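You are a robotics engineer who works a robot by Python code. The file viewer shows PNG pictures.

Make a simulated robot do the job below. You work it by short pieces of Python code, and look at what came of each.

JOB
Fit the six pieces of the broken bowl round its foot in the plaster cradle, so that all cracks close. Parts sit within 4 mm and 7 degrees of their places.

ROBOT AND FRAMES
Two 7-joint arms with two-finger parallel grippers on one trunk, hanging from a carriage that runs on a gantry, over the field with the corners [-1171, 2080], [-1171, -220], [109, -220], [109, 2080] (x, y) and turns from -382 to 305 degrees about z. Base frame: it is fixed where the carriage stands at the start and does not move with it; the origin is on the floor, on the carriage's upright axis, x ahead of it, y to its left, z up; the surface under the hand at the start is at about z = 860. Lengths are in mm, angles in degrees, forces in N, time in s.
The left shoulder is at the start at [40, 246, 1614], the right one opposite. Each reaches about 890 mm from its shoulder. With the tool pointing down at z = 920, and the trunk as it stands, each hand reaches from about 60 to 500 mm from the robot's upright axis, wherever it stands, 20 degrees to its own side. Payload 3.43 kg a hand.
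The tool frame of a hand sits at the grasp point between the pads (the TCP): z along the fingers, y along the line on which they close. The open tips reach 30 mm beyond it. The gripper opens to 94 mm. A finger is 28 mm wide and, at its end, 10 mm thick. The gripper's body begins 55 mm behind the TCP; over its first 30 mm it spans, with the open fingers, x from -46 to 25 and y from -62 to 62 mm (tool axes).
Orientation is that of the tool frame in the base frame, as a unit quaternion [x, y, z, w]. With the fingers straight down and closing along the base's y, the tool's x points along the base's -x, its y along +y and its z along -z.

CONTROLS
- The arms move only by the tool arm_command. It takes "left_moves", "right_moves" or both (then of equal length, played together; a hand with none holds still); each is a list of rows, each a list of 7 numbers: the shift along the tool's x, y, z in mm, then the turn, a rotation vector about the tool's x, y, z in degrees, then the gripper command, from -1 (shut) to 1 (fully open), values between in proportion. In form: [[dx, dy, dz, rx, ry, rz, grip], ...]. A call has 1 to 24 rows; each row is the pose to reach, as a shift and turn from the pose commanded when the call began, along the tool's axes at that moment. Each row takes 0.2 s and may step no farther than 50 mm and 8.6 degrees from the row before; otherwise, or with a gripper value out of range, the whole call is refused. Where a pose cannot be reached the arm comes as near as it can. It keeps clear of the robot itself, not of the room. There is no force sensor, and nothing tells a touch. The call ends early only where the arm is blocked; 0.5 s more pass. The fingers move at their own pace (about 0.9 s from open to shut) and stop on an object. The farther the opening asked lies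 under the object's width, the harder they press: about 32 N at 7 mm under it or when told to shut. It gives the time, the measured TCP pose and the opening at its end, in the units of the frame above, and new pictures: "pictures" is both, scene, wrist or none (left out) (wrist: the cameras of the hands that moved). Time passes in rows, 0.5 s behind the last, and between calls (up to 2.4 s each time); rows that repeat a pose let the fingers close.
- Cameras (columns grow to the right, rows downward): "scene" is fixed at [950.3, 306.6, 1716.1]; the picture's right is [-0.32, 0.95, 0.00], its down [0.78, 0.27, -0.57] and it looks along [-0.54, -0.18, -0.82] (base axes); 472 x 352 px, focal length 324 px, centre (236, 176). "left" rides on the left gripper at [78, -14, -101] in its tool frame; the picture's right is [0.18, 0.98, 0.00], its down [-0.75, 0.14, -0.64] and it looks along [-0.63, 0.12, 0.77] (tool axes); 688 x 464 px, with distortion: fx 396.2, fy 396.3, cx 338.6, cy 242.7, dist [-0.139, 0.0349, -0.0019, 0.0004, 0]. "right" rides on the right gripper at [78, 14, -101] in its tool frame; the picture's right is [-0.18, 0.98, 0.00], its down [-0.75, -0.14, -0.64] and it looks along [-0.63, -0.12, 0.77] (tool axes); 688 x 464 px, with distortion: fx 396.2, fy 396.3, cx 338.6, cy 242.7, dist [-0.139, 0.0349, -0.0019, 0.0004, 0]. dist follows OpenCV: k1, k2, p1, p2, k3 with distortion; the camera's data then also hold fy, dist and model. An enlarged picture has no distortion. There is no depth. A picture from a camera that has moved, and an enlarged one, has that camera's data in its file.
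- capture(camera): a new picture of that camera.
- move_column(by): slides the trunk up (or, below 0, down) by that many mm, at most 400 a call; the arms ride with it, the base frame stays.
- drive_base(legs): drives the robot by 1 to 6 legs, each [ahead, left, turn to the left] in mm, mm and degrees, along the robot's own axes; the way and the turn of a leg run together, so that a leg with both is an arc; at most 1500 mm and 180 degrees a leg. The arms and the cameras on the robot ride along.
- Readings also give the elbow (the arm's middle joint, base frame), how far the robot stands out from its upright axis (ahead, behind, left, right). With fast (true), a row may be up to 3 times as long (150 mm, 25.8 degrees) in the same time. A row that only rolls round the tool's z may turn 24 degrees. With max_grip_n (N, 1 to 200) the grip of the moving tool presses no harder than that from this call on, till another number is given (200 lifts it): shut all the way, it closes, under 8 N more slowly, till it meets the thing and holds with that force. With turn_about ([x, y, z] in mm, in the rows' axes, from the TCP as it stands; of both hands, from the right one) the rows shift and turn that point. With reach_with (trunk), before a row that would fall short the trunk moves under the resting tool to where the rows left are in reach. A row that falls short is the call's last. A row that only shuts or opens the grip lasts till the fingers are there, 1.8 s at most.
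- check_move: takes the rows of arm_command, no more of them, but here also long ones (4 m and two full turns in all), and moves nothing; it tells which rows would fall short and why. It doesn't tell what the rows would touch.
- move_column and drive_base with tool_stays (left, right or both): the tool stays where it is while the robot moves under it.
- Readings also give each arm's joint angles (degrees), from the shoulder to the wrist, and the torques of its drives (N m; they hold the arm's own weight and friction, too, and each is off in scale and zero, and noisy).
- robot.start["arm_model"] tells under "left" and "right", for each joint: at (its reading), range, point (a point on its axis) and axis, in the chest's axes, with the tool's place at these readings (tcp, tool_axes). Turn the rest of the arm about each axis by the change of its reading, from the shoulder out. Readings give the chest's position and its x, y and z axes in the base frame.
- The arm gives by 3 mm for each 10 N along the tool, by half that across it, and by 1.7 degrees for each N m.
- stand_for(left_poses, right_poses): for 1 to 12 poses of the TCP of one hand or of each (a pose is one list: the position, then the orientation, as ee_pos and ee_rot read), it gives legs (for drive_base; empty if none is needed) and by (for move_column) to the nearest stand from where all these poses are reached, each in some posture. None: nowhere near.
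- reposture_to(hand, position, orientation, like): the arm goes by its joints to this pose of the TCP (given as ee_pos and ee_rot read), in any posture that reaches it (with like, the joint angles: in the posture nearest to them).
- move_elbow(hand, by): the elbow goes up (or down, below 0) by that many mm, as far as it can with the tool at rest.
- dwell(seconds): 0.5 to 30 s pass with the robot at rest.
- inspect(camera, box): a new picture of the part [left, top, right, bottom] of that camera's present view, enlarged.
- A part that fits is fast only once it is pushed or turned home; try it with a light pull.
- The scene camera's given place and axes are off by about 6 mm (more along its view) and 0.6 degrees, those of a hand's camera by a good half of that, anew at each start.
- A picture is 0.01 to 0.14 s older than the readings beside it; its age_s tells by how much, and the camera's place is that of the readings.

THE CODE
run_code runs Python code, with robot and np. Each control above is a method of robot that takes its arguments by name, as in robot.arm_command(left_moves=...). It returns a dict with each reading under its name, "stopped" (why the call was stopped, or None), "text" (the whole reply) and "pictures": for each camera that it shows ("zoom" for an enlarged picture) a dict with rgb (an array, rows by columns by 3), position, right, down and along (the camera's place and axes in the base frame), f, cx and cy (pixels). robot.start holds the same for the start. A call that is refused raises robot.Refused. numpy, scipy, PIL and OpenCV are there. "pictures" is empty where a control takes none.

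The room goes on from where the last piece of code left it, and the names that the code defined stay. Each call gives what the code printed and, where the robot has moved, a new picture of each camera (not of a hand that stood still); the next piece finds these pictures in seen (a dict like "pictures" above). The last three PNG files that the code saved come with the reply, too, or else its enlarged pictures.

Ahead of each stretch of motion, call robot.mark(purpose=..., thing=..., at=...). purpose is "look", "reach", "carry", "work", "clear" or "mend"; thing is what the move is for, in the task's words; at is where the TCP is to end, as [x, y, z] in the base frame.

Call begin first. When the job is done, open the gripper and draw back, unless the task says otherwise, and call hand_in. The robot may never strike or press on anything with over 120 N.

Request:
begin()

```text
The code runs in /workdir/runs/start0.
clock: 0.0
left_ee_pos: [274.1, 281.7, 1145.2]
left_ee_rot: [0.0, 1.0, 0.0, 0.001]
left_opening: 93.8
left_joint angles: [-26.7, -1.9, 5.7, 127.8, 4.5, -101.1, -10.4]
left_joint torques: [1.99, 0.38, -0.05, 8.39, 0.11, 0.02, -0.04]
left_elbow: [-83.5, 237.4, 1299.1]
right_ee_pos: [534.1, 21.5, 1167.6]
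right_ee_rot: [0.0, 1.0, 0.001, 0.0]
right_opening: 93.8
right_joint angles: [27.5, -14.1, -24.7, 67.3, -1.0, -98.0, 29.2]
right_joint torques: [16.37, -7.95, -3.35, 11.97, -0.05, 0.05, -0.21]
right_elbow: [216.1, -151.2, 1338.3]
trunk travel left (down, up): [-767.0, 14.0]
robot x, y, heading: [1.4, -1.5, 0.1]
stands out: [586.0, 149.0, 343.0, 316.0]
chest position: [-0.5, -0.5, 1613.6]
chest axes: [[1.0, 0.0, 0.0], [0.0, 1.0, 0.0], [0.0, 0.0, 1.0]]
at 0 s; pictures: scene, right, left
```

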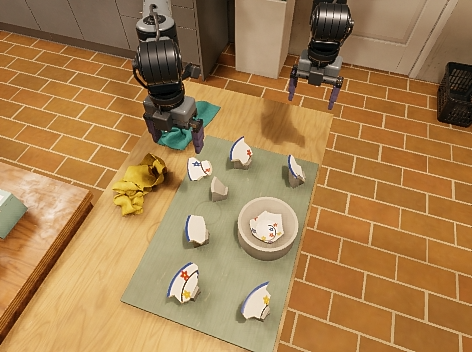

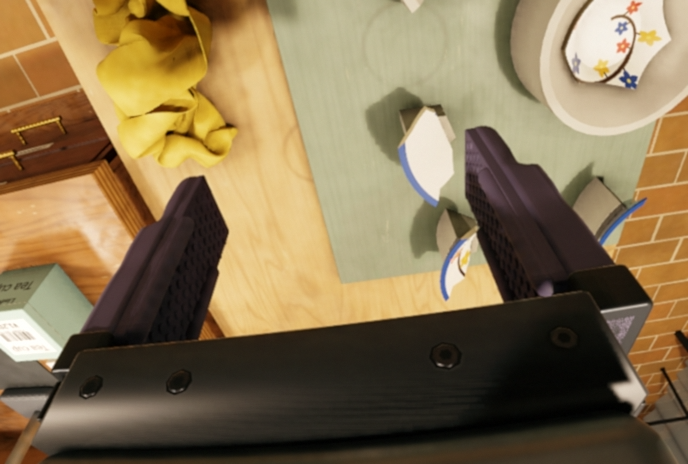

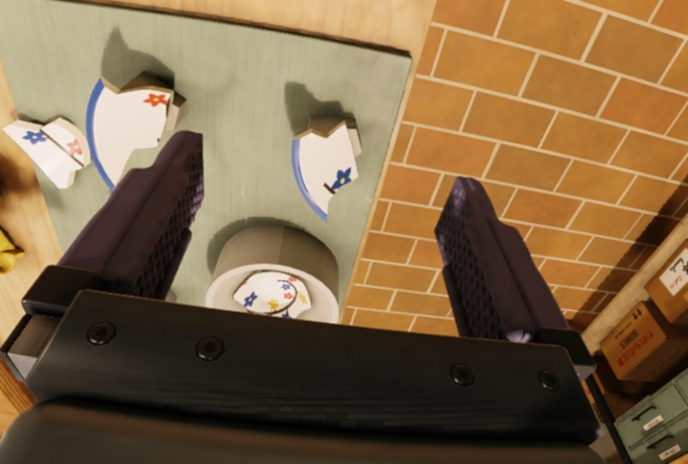

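```python
import os, json
print(robot.start.keys())
for k,v in robot.start.items():
    if k not in ('pictures','text'): print(k, v)
for k,p in robot.start['pictures'].items():
    print(k, {a:(b if a!='rgb' else b.shape) for a,b in p.items()})
r=robot.inspect(camera='scene', box=[150,120,330,340])
print(r['text'])
p=r['pictures']['zoom']; print({a:(b if a!='rgb' else b.shape) for a,b in p.items()})
```

```text
dict_keys(['stopped', 'text', 'clock', 'left_ee_pos', 'left_ee_rot', 'left_opening', 'left_joint angles', 'left_joint torques', 'left_elbow', 'right_ee_pos', 'right_ee_rot', 'right_opening', 'right_joint angles', 'right_joint torques', 'right_elbow', 'trunk travel left (down, up)', 'robot x, y, heading', 'stands out', 'chest position', 'chest axes', 'pictures', 'arm_model'])
stopped None
clock 0.0
left_ee_pos [274.1, 281.7, 1145.2]
left_ee_rot [0.0, 1.0, 0.0, 0.001]
left_opening 93.8
left_joint angles [-26.7, -1.9, 5.7, 127.8, 4.5, -101.1, -10.4]
left_joint torques [1.99, 0.38, -0.05, 8.39, 0.11, 0.02, -0.04]
left_elbow [-83.5, 237.4, 1299.1]
right_ee_pos [534.1, 21.5, 1167.6]
right_ee_rot [0.0, 1.0, 0.001, 0.0]
right_opening 93.8
right_joint angles [27.5, -14.1, -24.7, 67.3, -1.0, -98.0, 29.2]
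right_joint torques [16.37, -7.95, -3.35, 11.97, -0.05, 0.05, -0.21]
right_elbow [216.1, -151.2, 1338.3]
trunk travel left (down, up) [-767.0, 14.0]
robot x, y, heading [1.4, -1.5, 0.1]
stands out [586.0, 149.0, 343.0, 316.0]
chest position [-0.5, -0.5, 1613.6]
chest axes [[1.0, 0.0, 0.0], [0.0, 1.0, 0.0], [0.0, 0.0, 1.0]]
arm_model {'left': {'at': [-26.69, -1.9, 5.71, 127.77, 4.55, -101.06, -10.41], 'range': [[-66.0, 170.0], [-23.0, 147.0], [-147.0, 147.0], [2.0, 144.0], [-84.0, 84.0], [-115.0, 115.0], [-172.0, 172.0]], 'point': [[40.0, 173.2, 0.0], [40.0, 246.2, 0.0], [-5.6, 242.8, -90.7], [-84.4, 238.1, -316.6], [197.9, 267.1, -293.1], [273.4, 281.0, -278.1], [273.4, 281.0, -333.1]], 'axis': [[0.0, -1.0, 0.0], [0.8934, 0.0, -0.4492], [0.449, 0.0331, 0.8929], [0.1037, -0.9945, -0.0152], [-0.1888, -0.0347, 0.9814], [0.1808, -0.9835, 0.0], [0.0, 0.0, 1.0]], 'slides': [False, False, False, False, False, False, False], 'tcp': [273.4, 281.0, -468.1], 'tool_axes': [[-1.0, -0.0001, 0.0], [-0.0001, 1.0, 0.0], [0.0, 0.0, -1.0]]}, 'right': {'at': [27.55, -14.08, -24.75, 67.29, -0.97, -97.98, 29.22], 'range': [[-66.0, 170.0], [-23.0, 147.0], [-147.0, 147.0], [2.0, 144.0], [-84.0, 84.0], [-115.0, 115.0], [-172.0, 172.0]], 'point': [[40.0, -173.2, 0.0], [40.0, -246.2, 0.0], [85.6, -221.4, -87.4], [215.7, -151.0, -275.4], [466.4, -16.3, -267.1], [534.0, 21.4, -256.2], [534.0, 21.4, -311.2]], 'axis': [[0.0, -1.0, 0.0], [-0.8866, 0.0, -0.4625], [0.4486, 0.2433, -0.86], [0.4734, -0.8809, -0.0023], [0.1212, 0.0677, -0.9903], [0.488, -0.8728, 0.0], [0.0001, 0.0, -1.0]], 'slides': [False, False, False, False, False, False, False], 'tcp': [534.0, 21.4, -446.2], 'tool_axes': [[-1.0, 0.0001, -0.0001], [0.0001, 1.0, 0.0], [0.0001, 0.0, -1.0]]}}
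scene {'position': array([ 950.3,  306.6, 1716.1]), 'right': array([-0.323 ,  0.9464,  0.    ]), 'down': array([ 0.7792,  0.2659, -0.5676]), 'along': array([-0.5371, -0.1833, -0.8233]), 'f': 324.2, 'cx': 236.0, 'cy': 176.0, 'age_s': 0.071, 'rgb': (352, 472, 3)}
right {'position': array([ 456.1,   35.6, 1268.3]), 'right': array([1.857e-01, 9.826e-01, 2.000e-04]), 'down': array([ 0.7536, -0.1425,  0.6417]), 'along': array([ 0.6306, -0.1189, -0.767 ]), 'f': 396.2, 'cx': 338.6, 'cy': 242.7, 'fy': 396.3, 'dist': array([-0.139 ,  0.0349, -0.0019,  0.0004,  0.    ]), 'model': 'radial', 'age_s': 0.044, 'rgb': (464, 688, 3)}
left {'position': array([ 196.5,  266.3, 1246. ]), 'right': array([-0.1828,  0.9832, -0.0011]), 'down': array([0.7543, 0.141 , 0.6412]), 'along': array([ 0.6305,  0.1164, -0.7674]), 'f': 396.2, 'cx': 338.6, 'cy': 242.7, 'fy': 396.3, 'dist': array([-0.139 ,  0.0349, -0.0019,  0.0004,  0.    ]), 'model': 'radial', 'age_s': 0.024, 'rgb': (464, 688, 3)}
1.60 times; it has an f, cx and cy of its own
{'position': array([ 950.3,  306.6, 1716.1]), 'right': array([-0.323 ,  0.9464,  0.    ]), 'down': array([ 0.7792,  0.2659, -0.5676]), 'along': array([-0.5371, -0.1833, -0.8233]), 'f': 518.8, 'cx': 229.6, 'cy': 89.6, 'age_s': 0.071, 'rgb': (352, 472, 3)}
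at 0 s; pictures: 002_zoom.png
```

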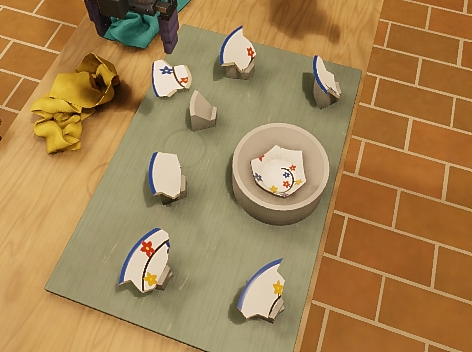

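```python
from PIL import Image
import cv2
Z={}
def zoom(cam, box, name=None):
    r=robot.inspect(camera=cam, box=[int(b) for b in box])
    p=r['pictures']['zoom']
    if name: Z[name]=p
    return p
def save(name, img, scale=1):
    im=Image.fromarray(np.ascontiguousarray(img))
    if scale!=1: im=im.resize((int(im.width*scale),int(im.height*scale)), Image.LANCZOS)
    im.save(name)
C={'foot':(268,227),'A':(242,152),'B':(296,170),'Cc':(207,177),'D':(197,231),'E':(184,284),'F':(257,302)}
ims=[]
for k,(u,v) in C.items():
    p=zoom('scene',[u-39,v-29,u+39,v+29],'s_'+k)
    ims.append(p['rgb']); print(k,p['f'],p['cx'],p['cy'],p['rgb'].shape)
h=min(i.shape[0] for i in ims); w=min(i.shape[1] for i in ims)
ims=[i[:h,:w] for i in ims]
save('m1.png',ims[0],2.5)
save('m2.png',np.vstack([np.hstack(ims[1:4]),np.hstack(ims[4:7])]))
```

```text
foot 1961.9 42.4 -132.6 (352, 472, 3)
A 1961.9 199.7 321.2 (352, 472, 3)
B 1961.9 -127.1 212.3 (352, 472, 3)
Cc 1961.9 411.5 169.9 (352, 472, 3)
D 1961.9 472.0 -156.8 (352, 472, 3)
E 1961.9 550.7 -477.5 (352, 472, 3)
F 1961.9 108.9 -586.5 (352, 472, 3)
at 0 s; pictures: m1.png, m2.png
```

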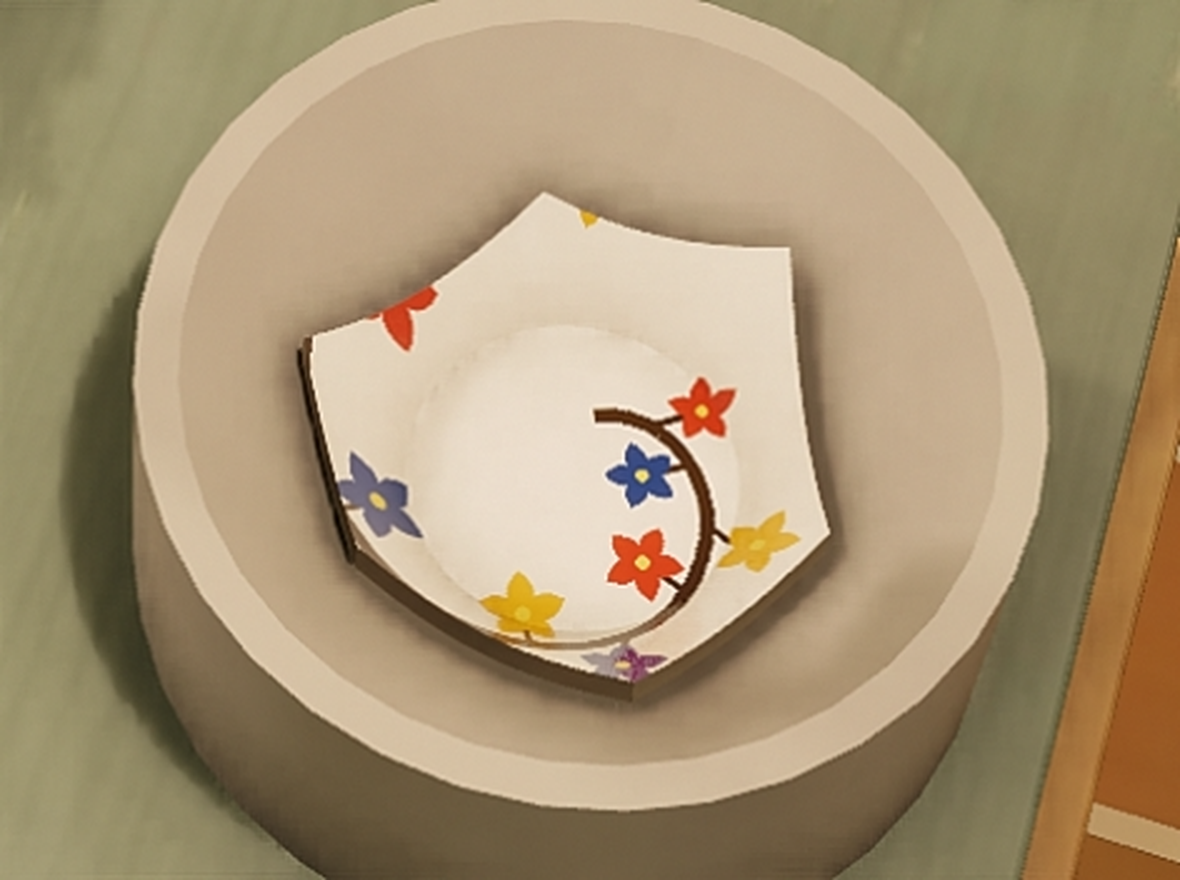

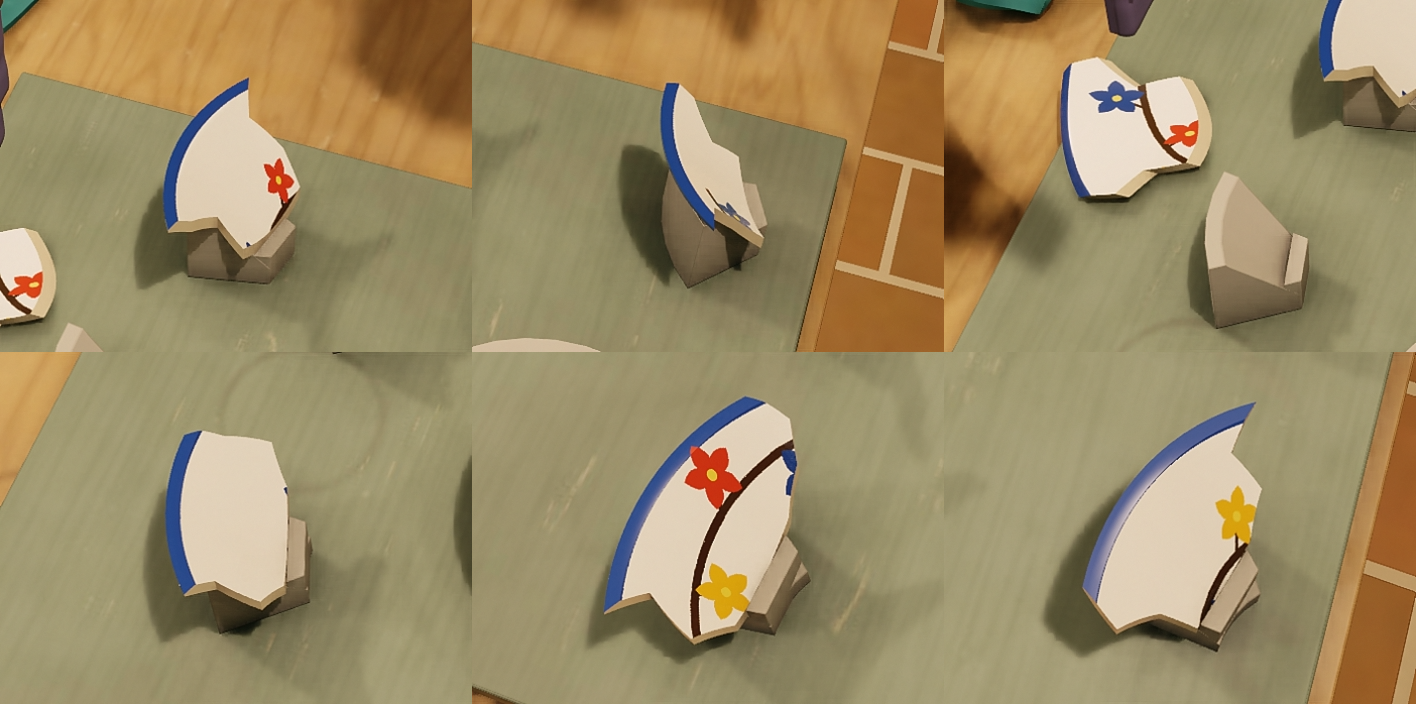

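```python
a=zoom('left',[0,40,230,200],'l0_AC'); save('m1.png',a['rgb'],2); print(a['f'],a['rgb'].shape)
a=zoom('left',[200,100,400,330],'l0_Bfoot'); save('m2.png',a['rgb'],2); print(a['f'],a['rgb'].shape)
a=zoom('right',[490,0,688,140],'r0_foot'); save('m3.png',a['rgb'],2); print(a['f'],a['rgb'].shape)
```

```text
978.2 (459, 688, 3)
766.4 (459, 688, 3)
1062.5 (459, 688, 3)
at 0 s; pictures: m1.png, m2.png, m3.png
```

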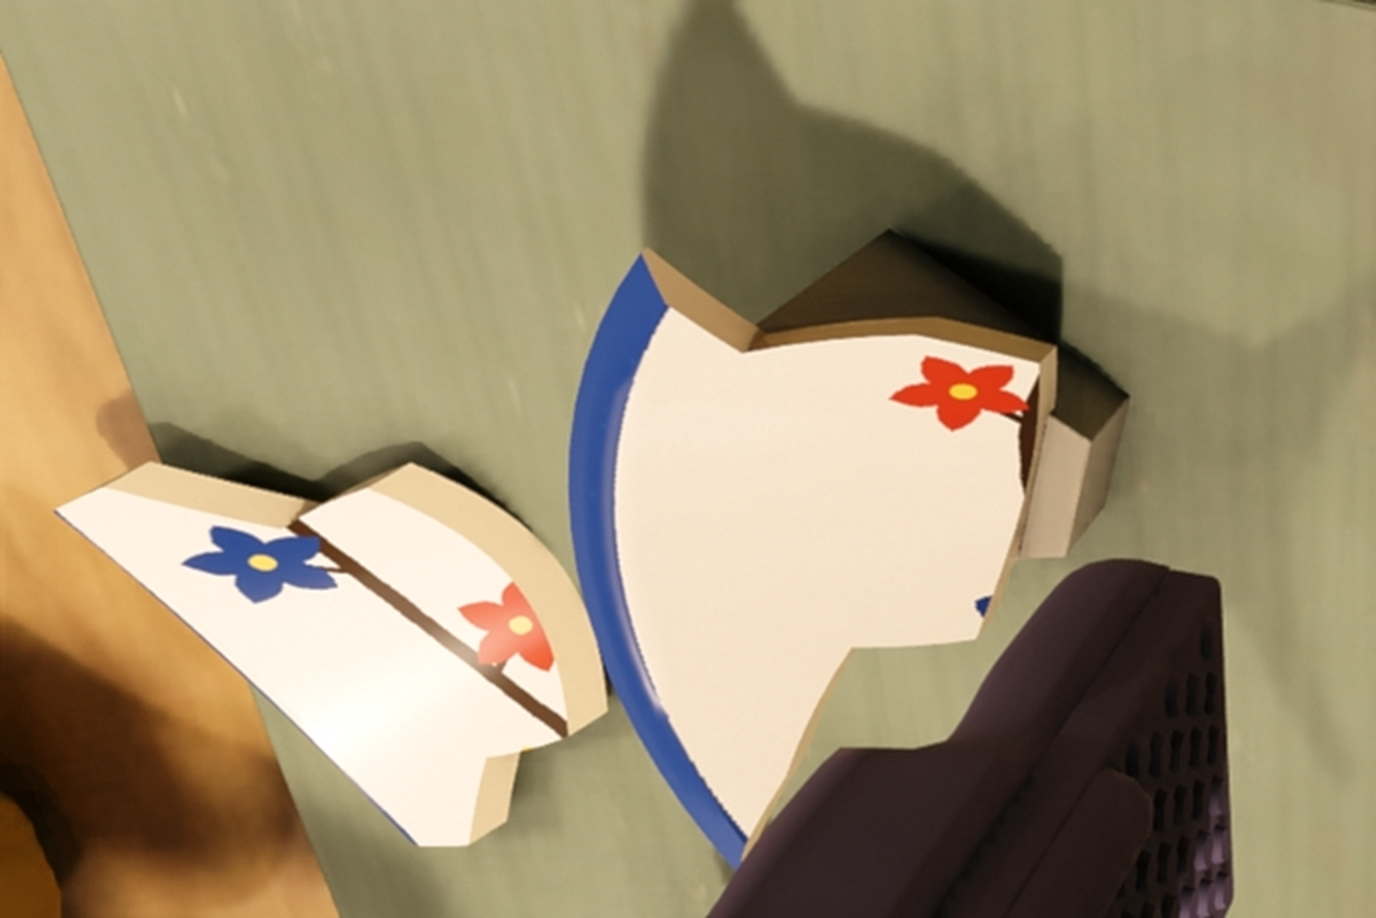

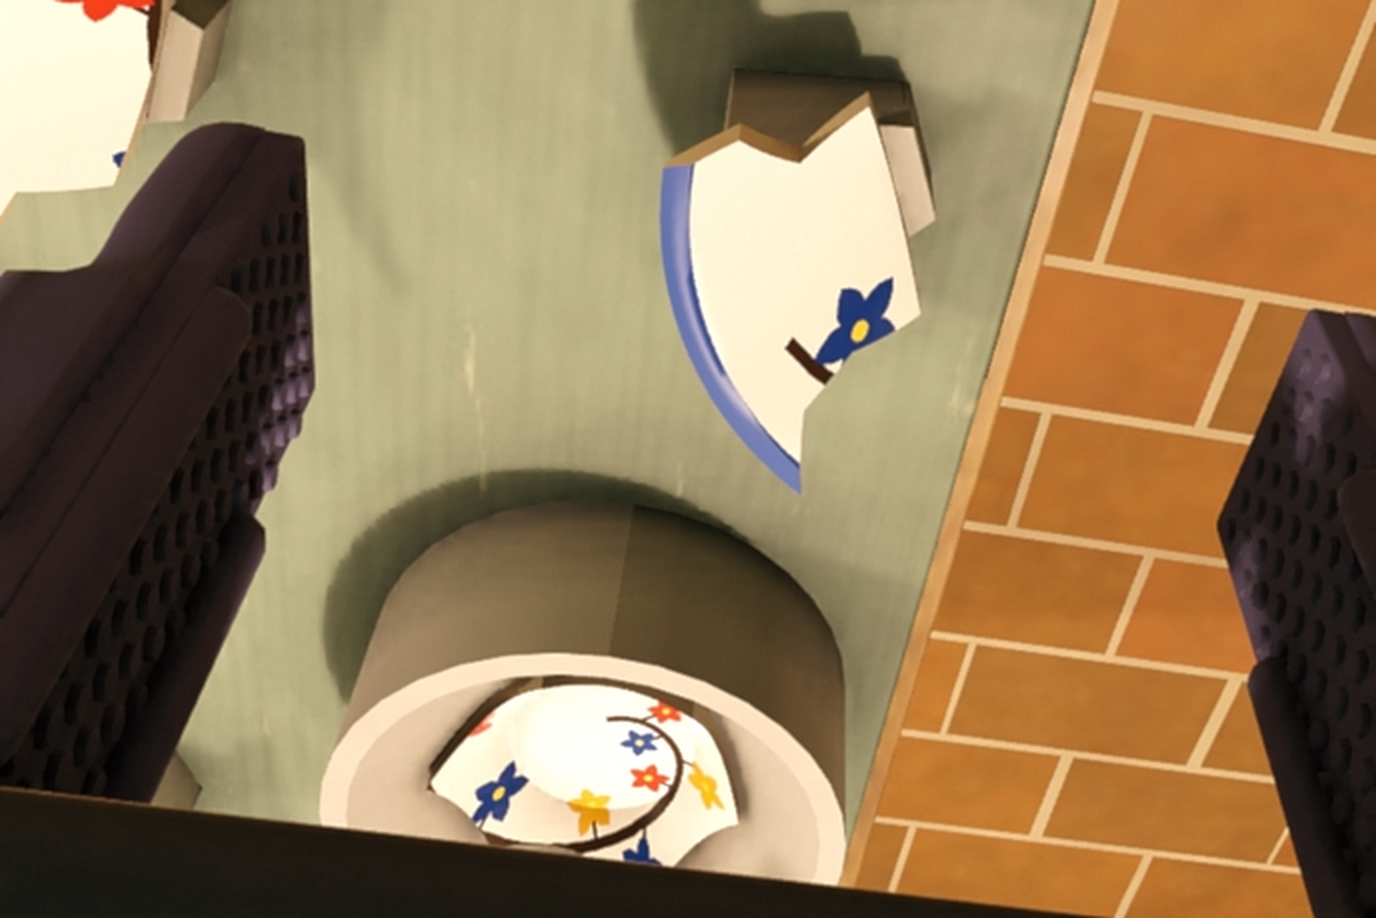

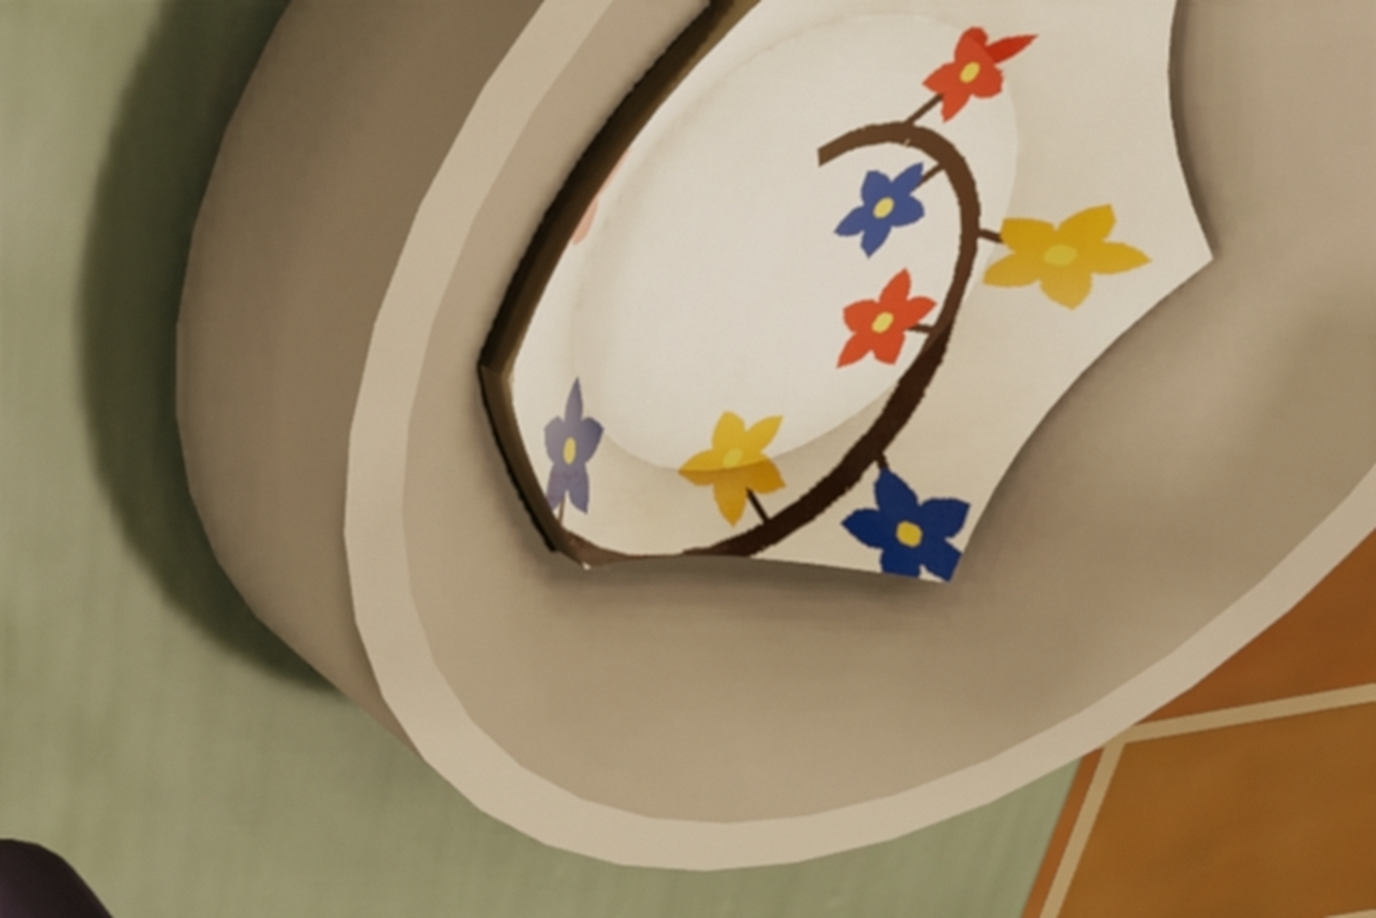

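```python
a=zoom('left',[0,115,114,192],'l0_C'); save('m1.png',a['rgb'],2); print(a['f'],a['rgb'].shape)
a=Z['s_Cc']; save('m2.png',a['rgb'],3)
a=zoom('right',[380,95,494,215],'r0_D'); save('m3.png',a['rgb'],2); print(a['f'],a['rgb'].shape)
```

```text
1899.9 (459, 688, 3)
1446.3 (459, 688, 3)
at 0 s; pictures: m1.png, m2.png, m3.png
```

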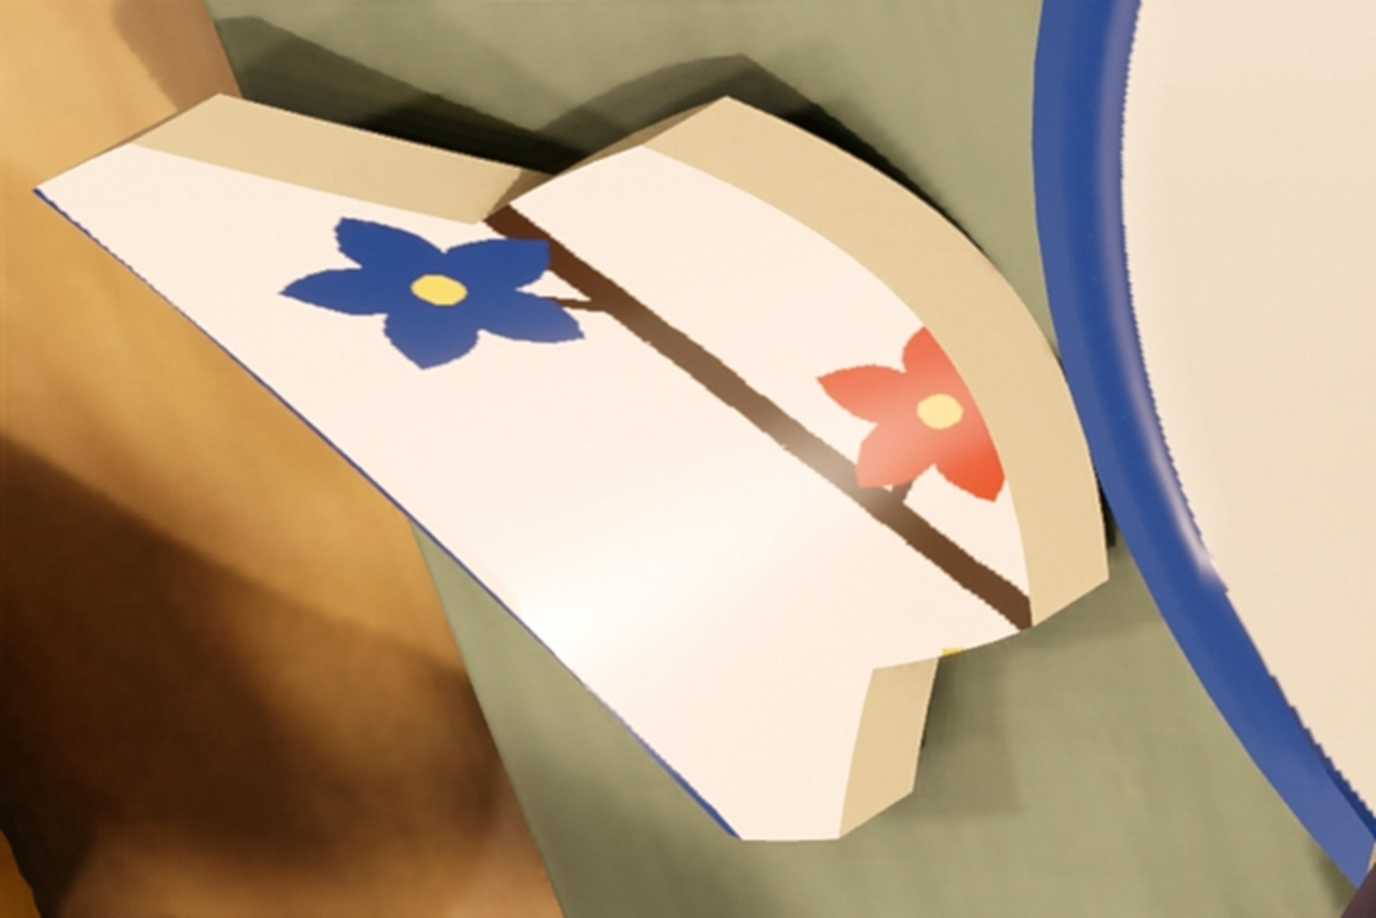

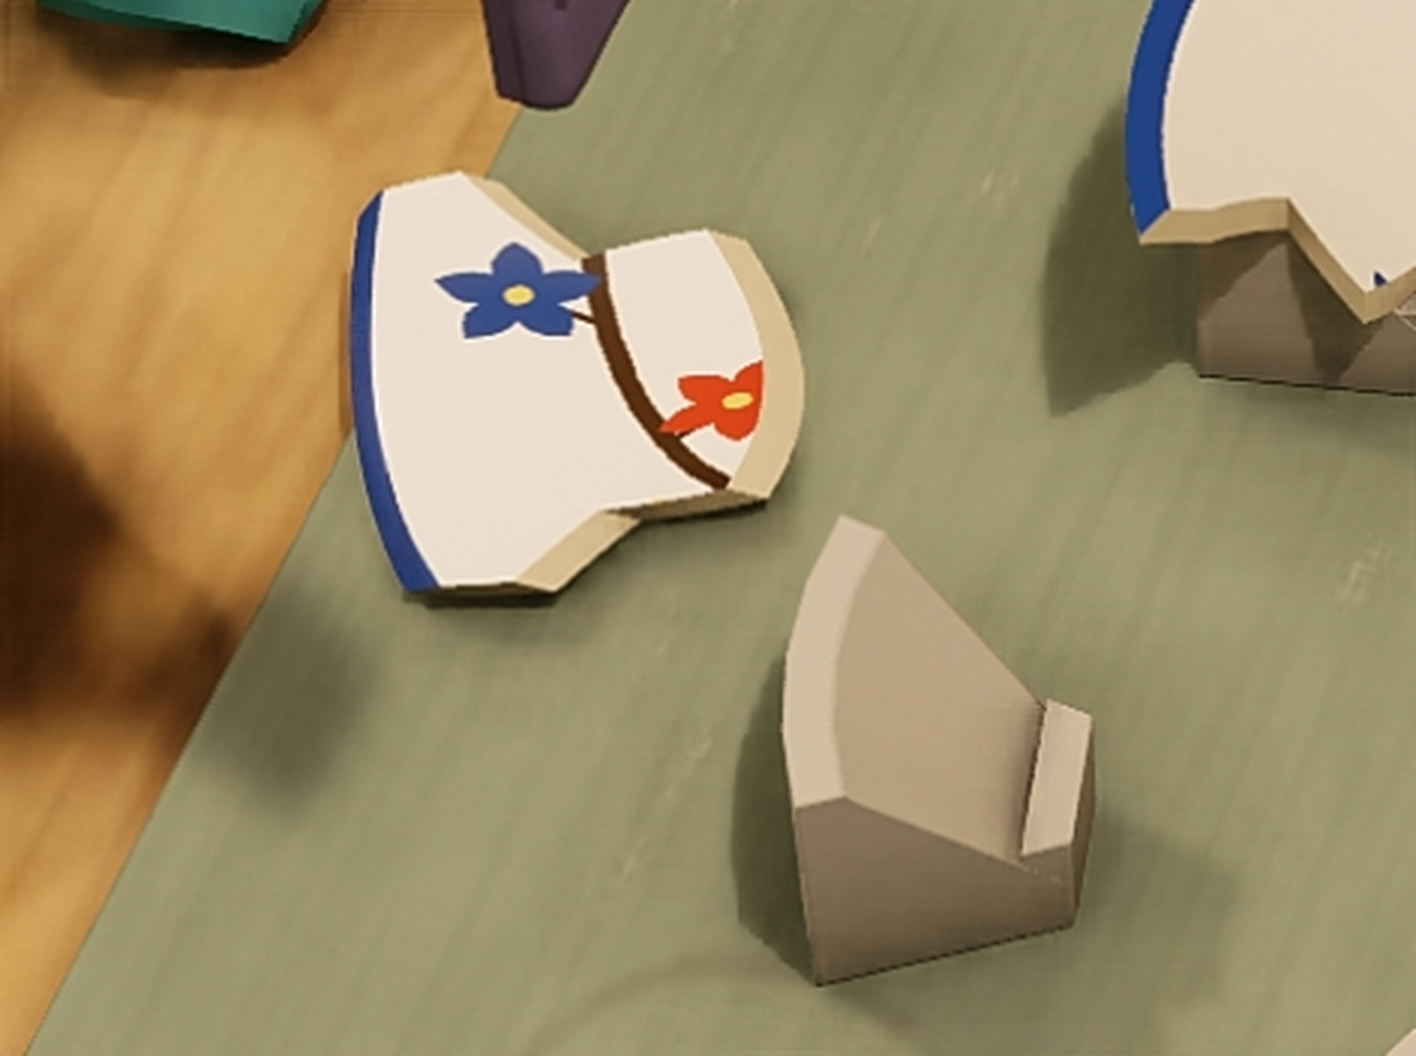

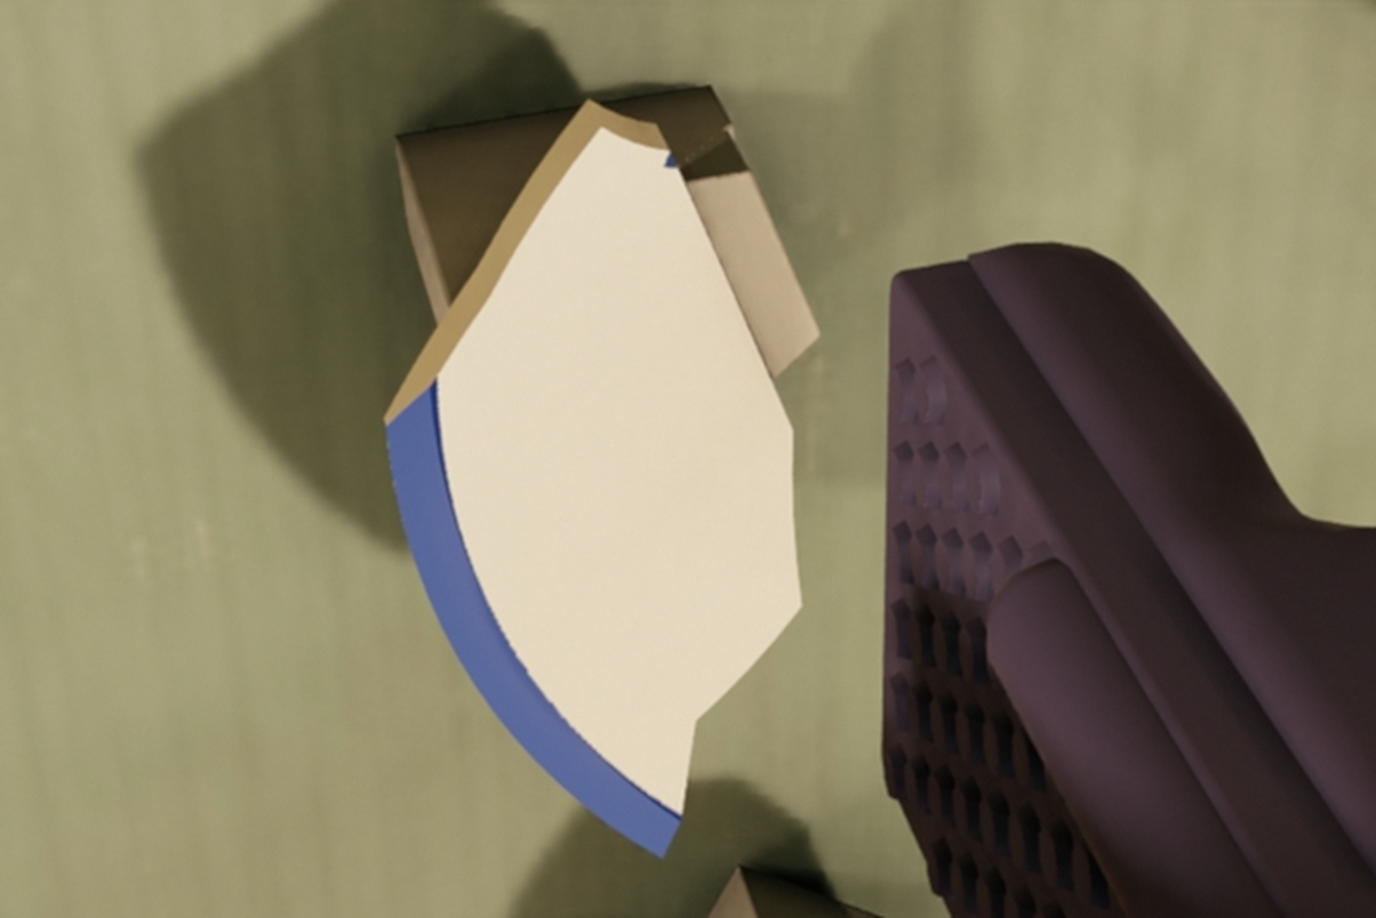

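```python
from scipy.spatial.transform import Rotation as Rot
from scipy.optimize import least_squares
np.set_printoptions(precision=2, suppress=True, linewidth=160)
def camR(p):
    R=np.array([p['right'],p['down'],p['along']]).T
    U,_,Vt=np.linalg.svd(R); return U@Vt
def ray(p,u,v):
    d=camR(p)@np.array([(u-p['cx'])/p['f'],(v-p['cy'])/p['f'],1.]); return np.array(p['position'],float), d/np.linalg.norm(d)
def onz(p,u,v,z):
    o,d=ray(p,u,v); return o+d*(z-o[2])/d[2]
def tri(obs):
    A=np.zeros((3,3));b=np.zeros(3);rs=[]
    for p,u,v in obs:
        o,d=ray(p,u,v); M=np.eye(3)-np.outer(d,d); A+=M;b+=M@o; rs.append((o,M))
    X=np.linalg.solve(A,b); return X,[float(np.linalg.norm(M@(X-o))) for o,M in rs]
sC=Z['s_Cc']; lC=Z['l0_C']
for n,a,b in [('rimL',(384,190),(40,188)),('z1',(462,172),(130,144)),('z2',(580,262),(478,223)),('z3',(706,231),(645,146)),('footR',(727,488),(1030,628)),('y2',(607,512),(874,668)),('y1',(516,583),(838,837)),('rimR',(440,586),(742,838)),('blue',(518,294),(438,289)),('red',(737,401),(940,411))]:
    print(n,tri([(sC,a[0]/3,a[1]/3),(lC,b[0]/2,b[1]/2)]))
sf=Z['s_foot']; rf=Z['r0_foot']; lf=Z['l0_Bfoot']
for n,a,b,c in [('red1',(702,411),(970,72),(664,712)),('blue1',(642,475),(884,207),(640,742)),('red2',(642,562),(882,321),(650,778)),('yel1',(757,545),(1060,255),(704,783)),('yel2',(522,613),(733,458),(590,808)),('blue2',(377,500),(570,451),(499,794)),('f2',(830,533),(1213,258),(737,823))]:
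    print(n,tri([(sf,a[0]/2.5,a[1]/2.5),(rf,b[0]/2,b[1]/2),(lf,c[0]/2,c[1]/2)]))
S=robot.start['pictures']['scene']
for k,(u,v) in C.items(): print(k,onz(S,u,v,905))
a=zoom('left',[70,55,200,200],'l0_A'); print(a['f'])
a=zoom('left',[275,105,389,225],'l0_B'); save('m1.png',a['rgb'],2); print(a['f'])
a=zoom('left',[200,235,345,330],'l0_foot'); print(a['f'])
a=zoom('right',[405,200,519,305],'r0_E'); save('m2.png',a['rgb'],2); print(a['f'])
a=zoom('right',[555,165,669,255],'r0_F'); save('m3.png',a['rgb'],2); print(a['f'])
```

```text
rimL (array([399.15, -40.32, 897.71]), [1.4432687485076185, 1.4432687485076414])
z1 (array([392.02, -28.52, 899.38]), [1.7042406106733028, 1.7042406106733272])
z2 (array([398.54,  -4.52, 891.96]), [2.0737921014682543, 2.073792101468342])
z3 (array([386.46,  14.71, 893.74]), [1.8398673889047146, 1.839867388904776])
footR (array([435.12,  37.3 , 891.91]), [2.3996294446420956, 2.3996294446421746])
y2 (array([444.7 ,  18.74, 889.54]), [2.661799350677393, 2.6617993506773923])
y1 (array([465.16,  11.1 , 892.62]), [2.37037388669927, 2.3703738866992454])
rimR (array([468.82,  -1.16, 890.55]), [1.9826773179736845, 1.9826773179737178])
blue (array([407.53, -12.44, 890.18]), [1.745529459594694, 1.7455294595948116])
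red (array([414.28,  30.74, 886.68]), [2.1370620429005824, 2.137062042900574])
red1 (array([542.43, 277.16, 906.46]), [4.46798495560049, 0.3131172205171043, 4.220003738501857])
blue1 (array([558.05, 270.64, 905.97]), [4.018304189819513, 0.47471895228471, 3.7432638000795935])
red2 (array([574.36, 275.27, 905.84]), [3.8509715772718707, 0.4835326808498849, 3.505740953509912])
yel1 (array([567.51, 293.47, 911.96]), [4.295816088219496, 0.6773050176986778, 4.494649544954516])
yel2 (array([590.83, 257.51, 907.01]), [4.112205293881107, 0.38000523588170926, 3.7988748097944334])
blue2 (array([581.77, 228.  , 914.15]), [3.650379228895653, 0.679475765556409, 3.294485220046714])
f2 (array([567.91, 305.  , 926.09]), [4.39608201063129, 0.23385201515087775, 4.409777382074773])
foot [553.51 263.87 905.  ]
A [326.58 114.04 905.  ]
B [340.25 293.54 905.  ]
Cc [453.01  43.97 905.  ]
D [627.39  84.29 905.  ]
E [769.42 109.08 905.  ]
F [751.99 292.09 905.  ]
1121.3
1483.8
1833.4
1676.4
1829.3
at 0 s; pictures: m1.png, m2.png, m3.png
```

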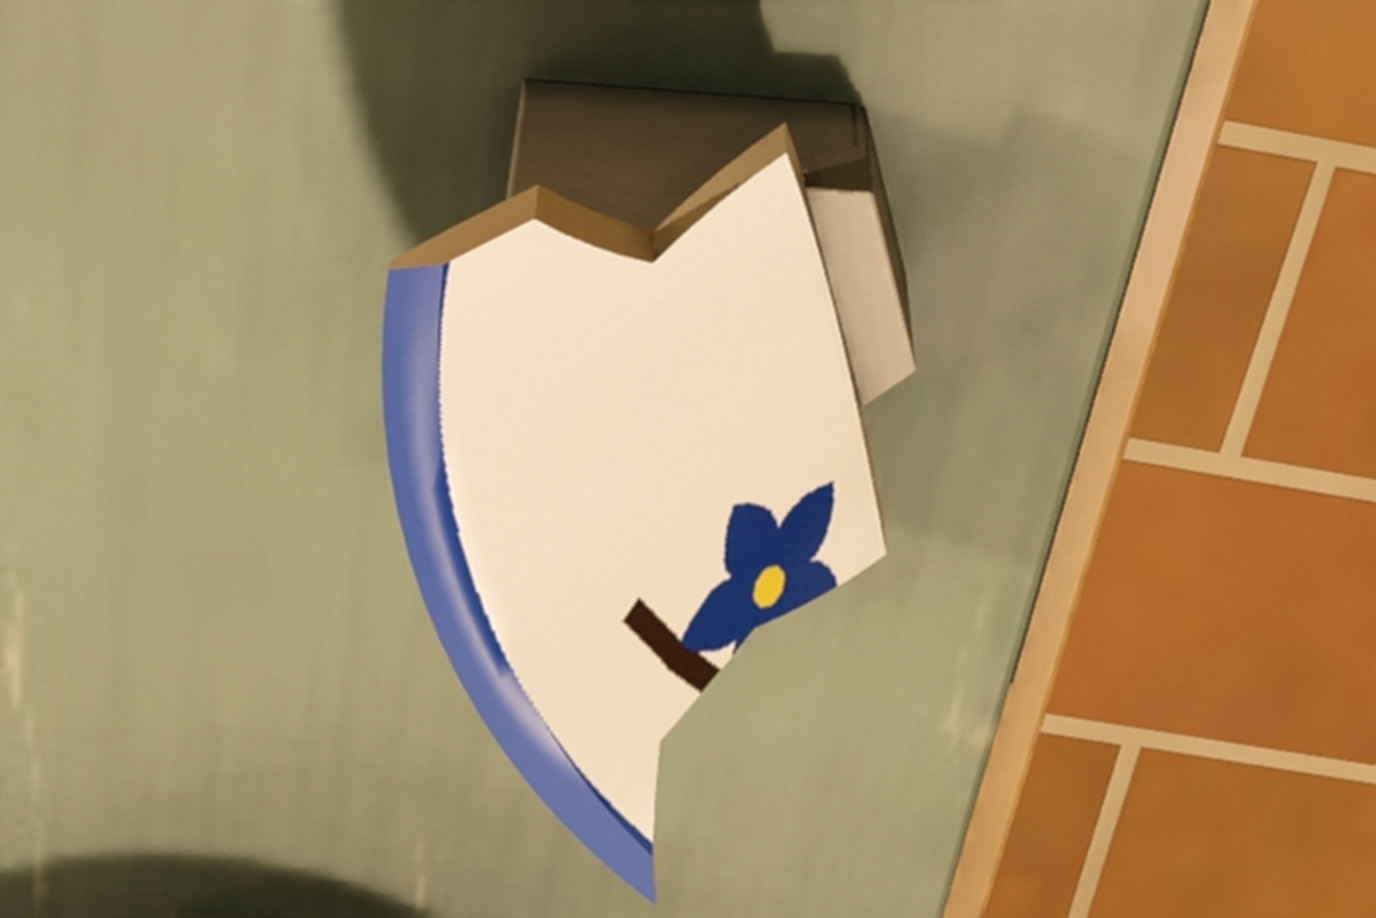

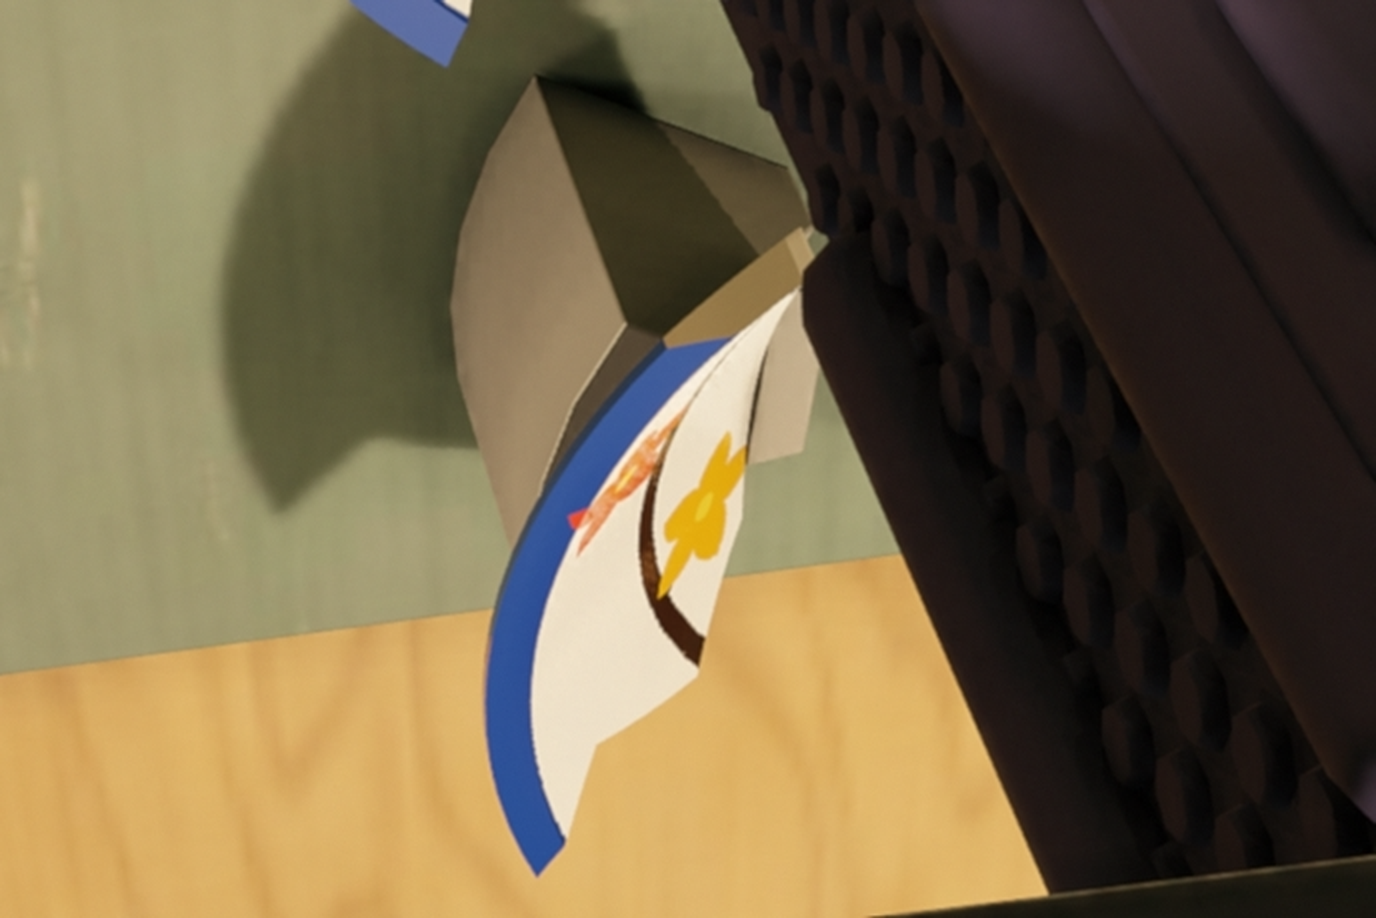

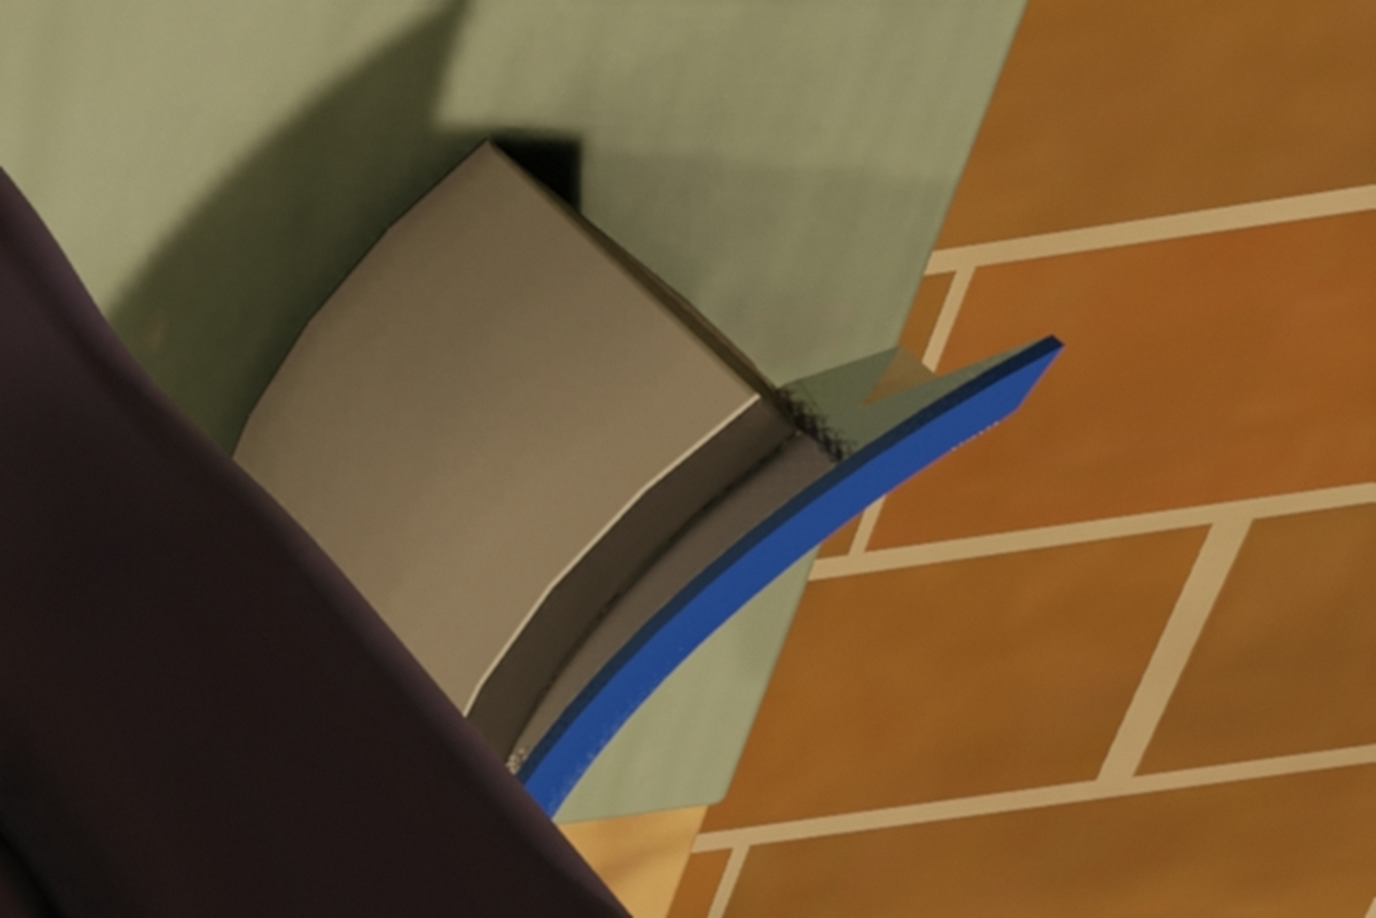

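```python
save('m1.png',Z['l0_A']['rgb'],2); save('m2.png',Z['l0_foot']['rgb'],2); save('m3.png',Z['s_A']['rgb'],3)
```

```text
at 0 s; pictures: m1.png, m2.png, m3.png
```

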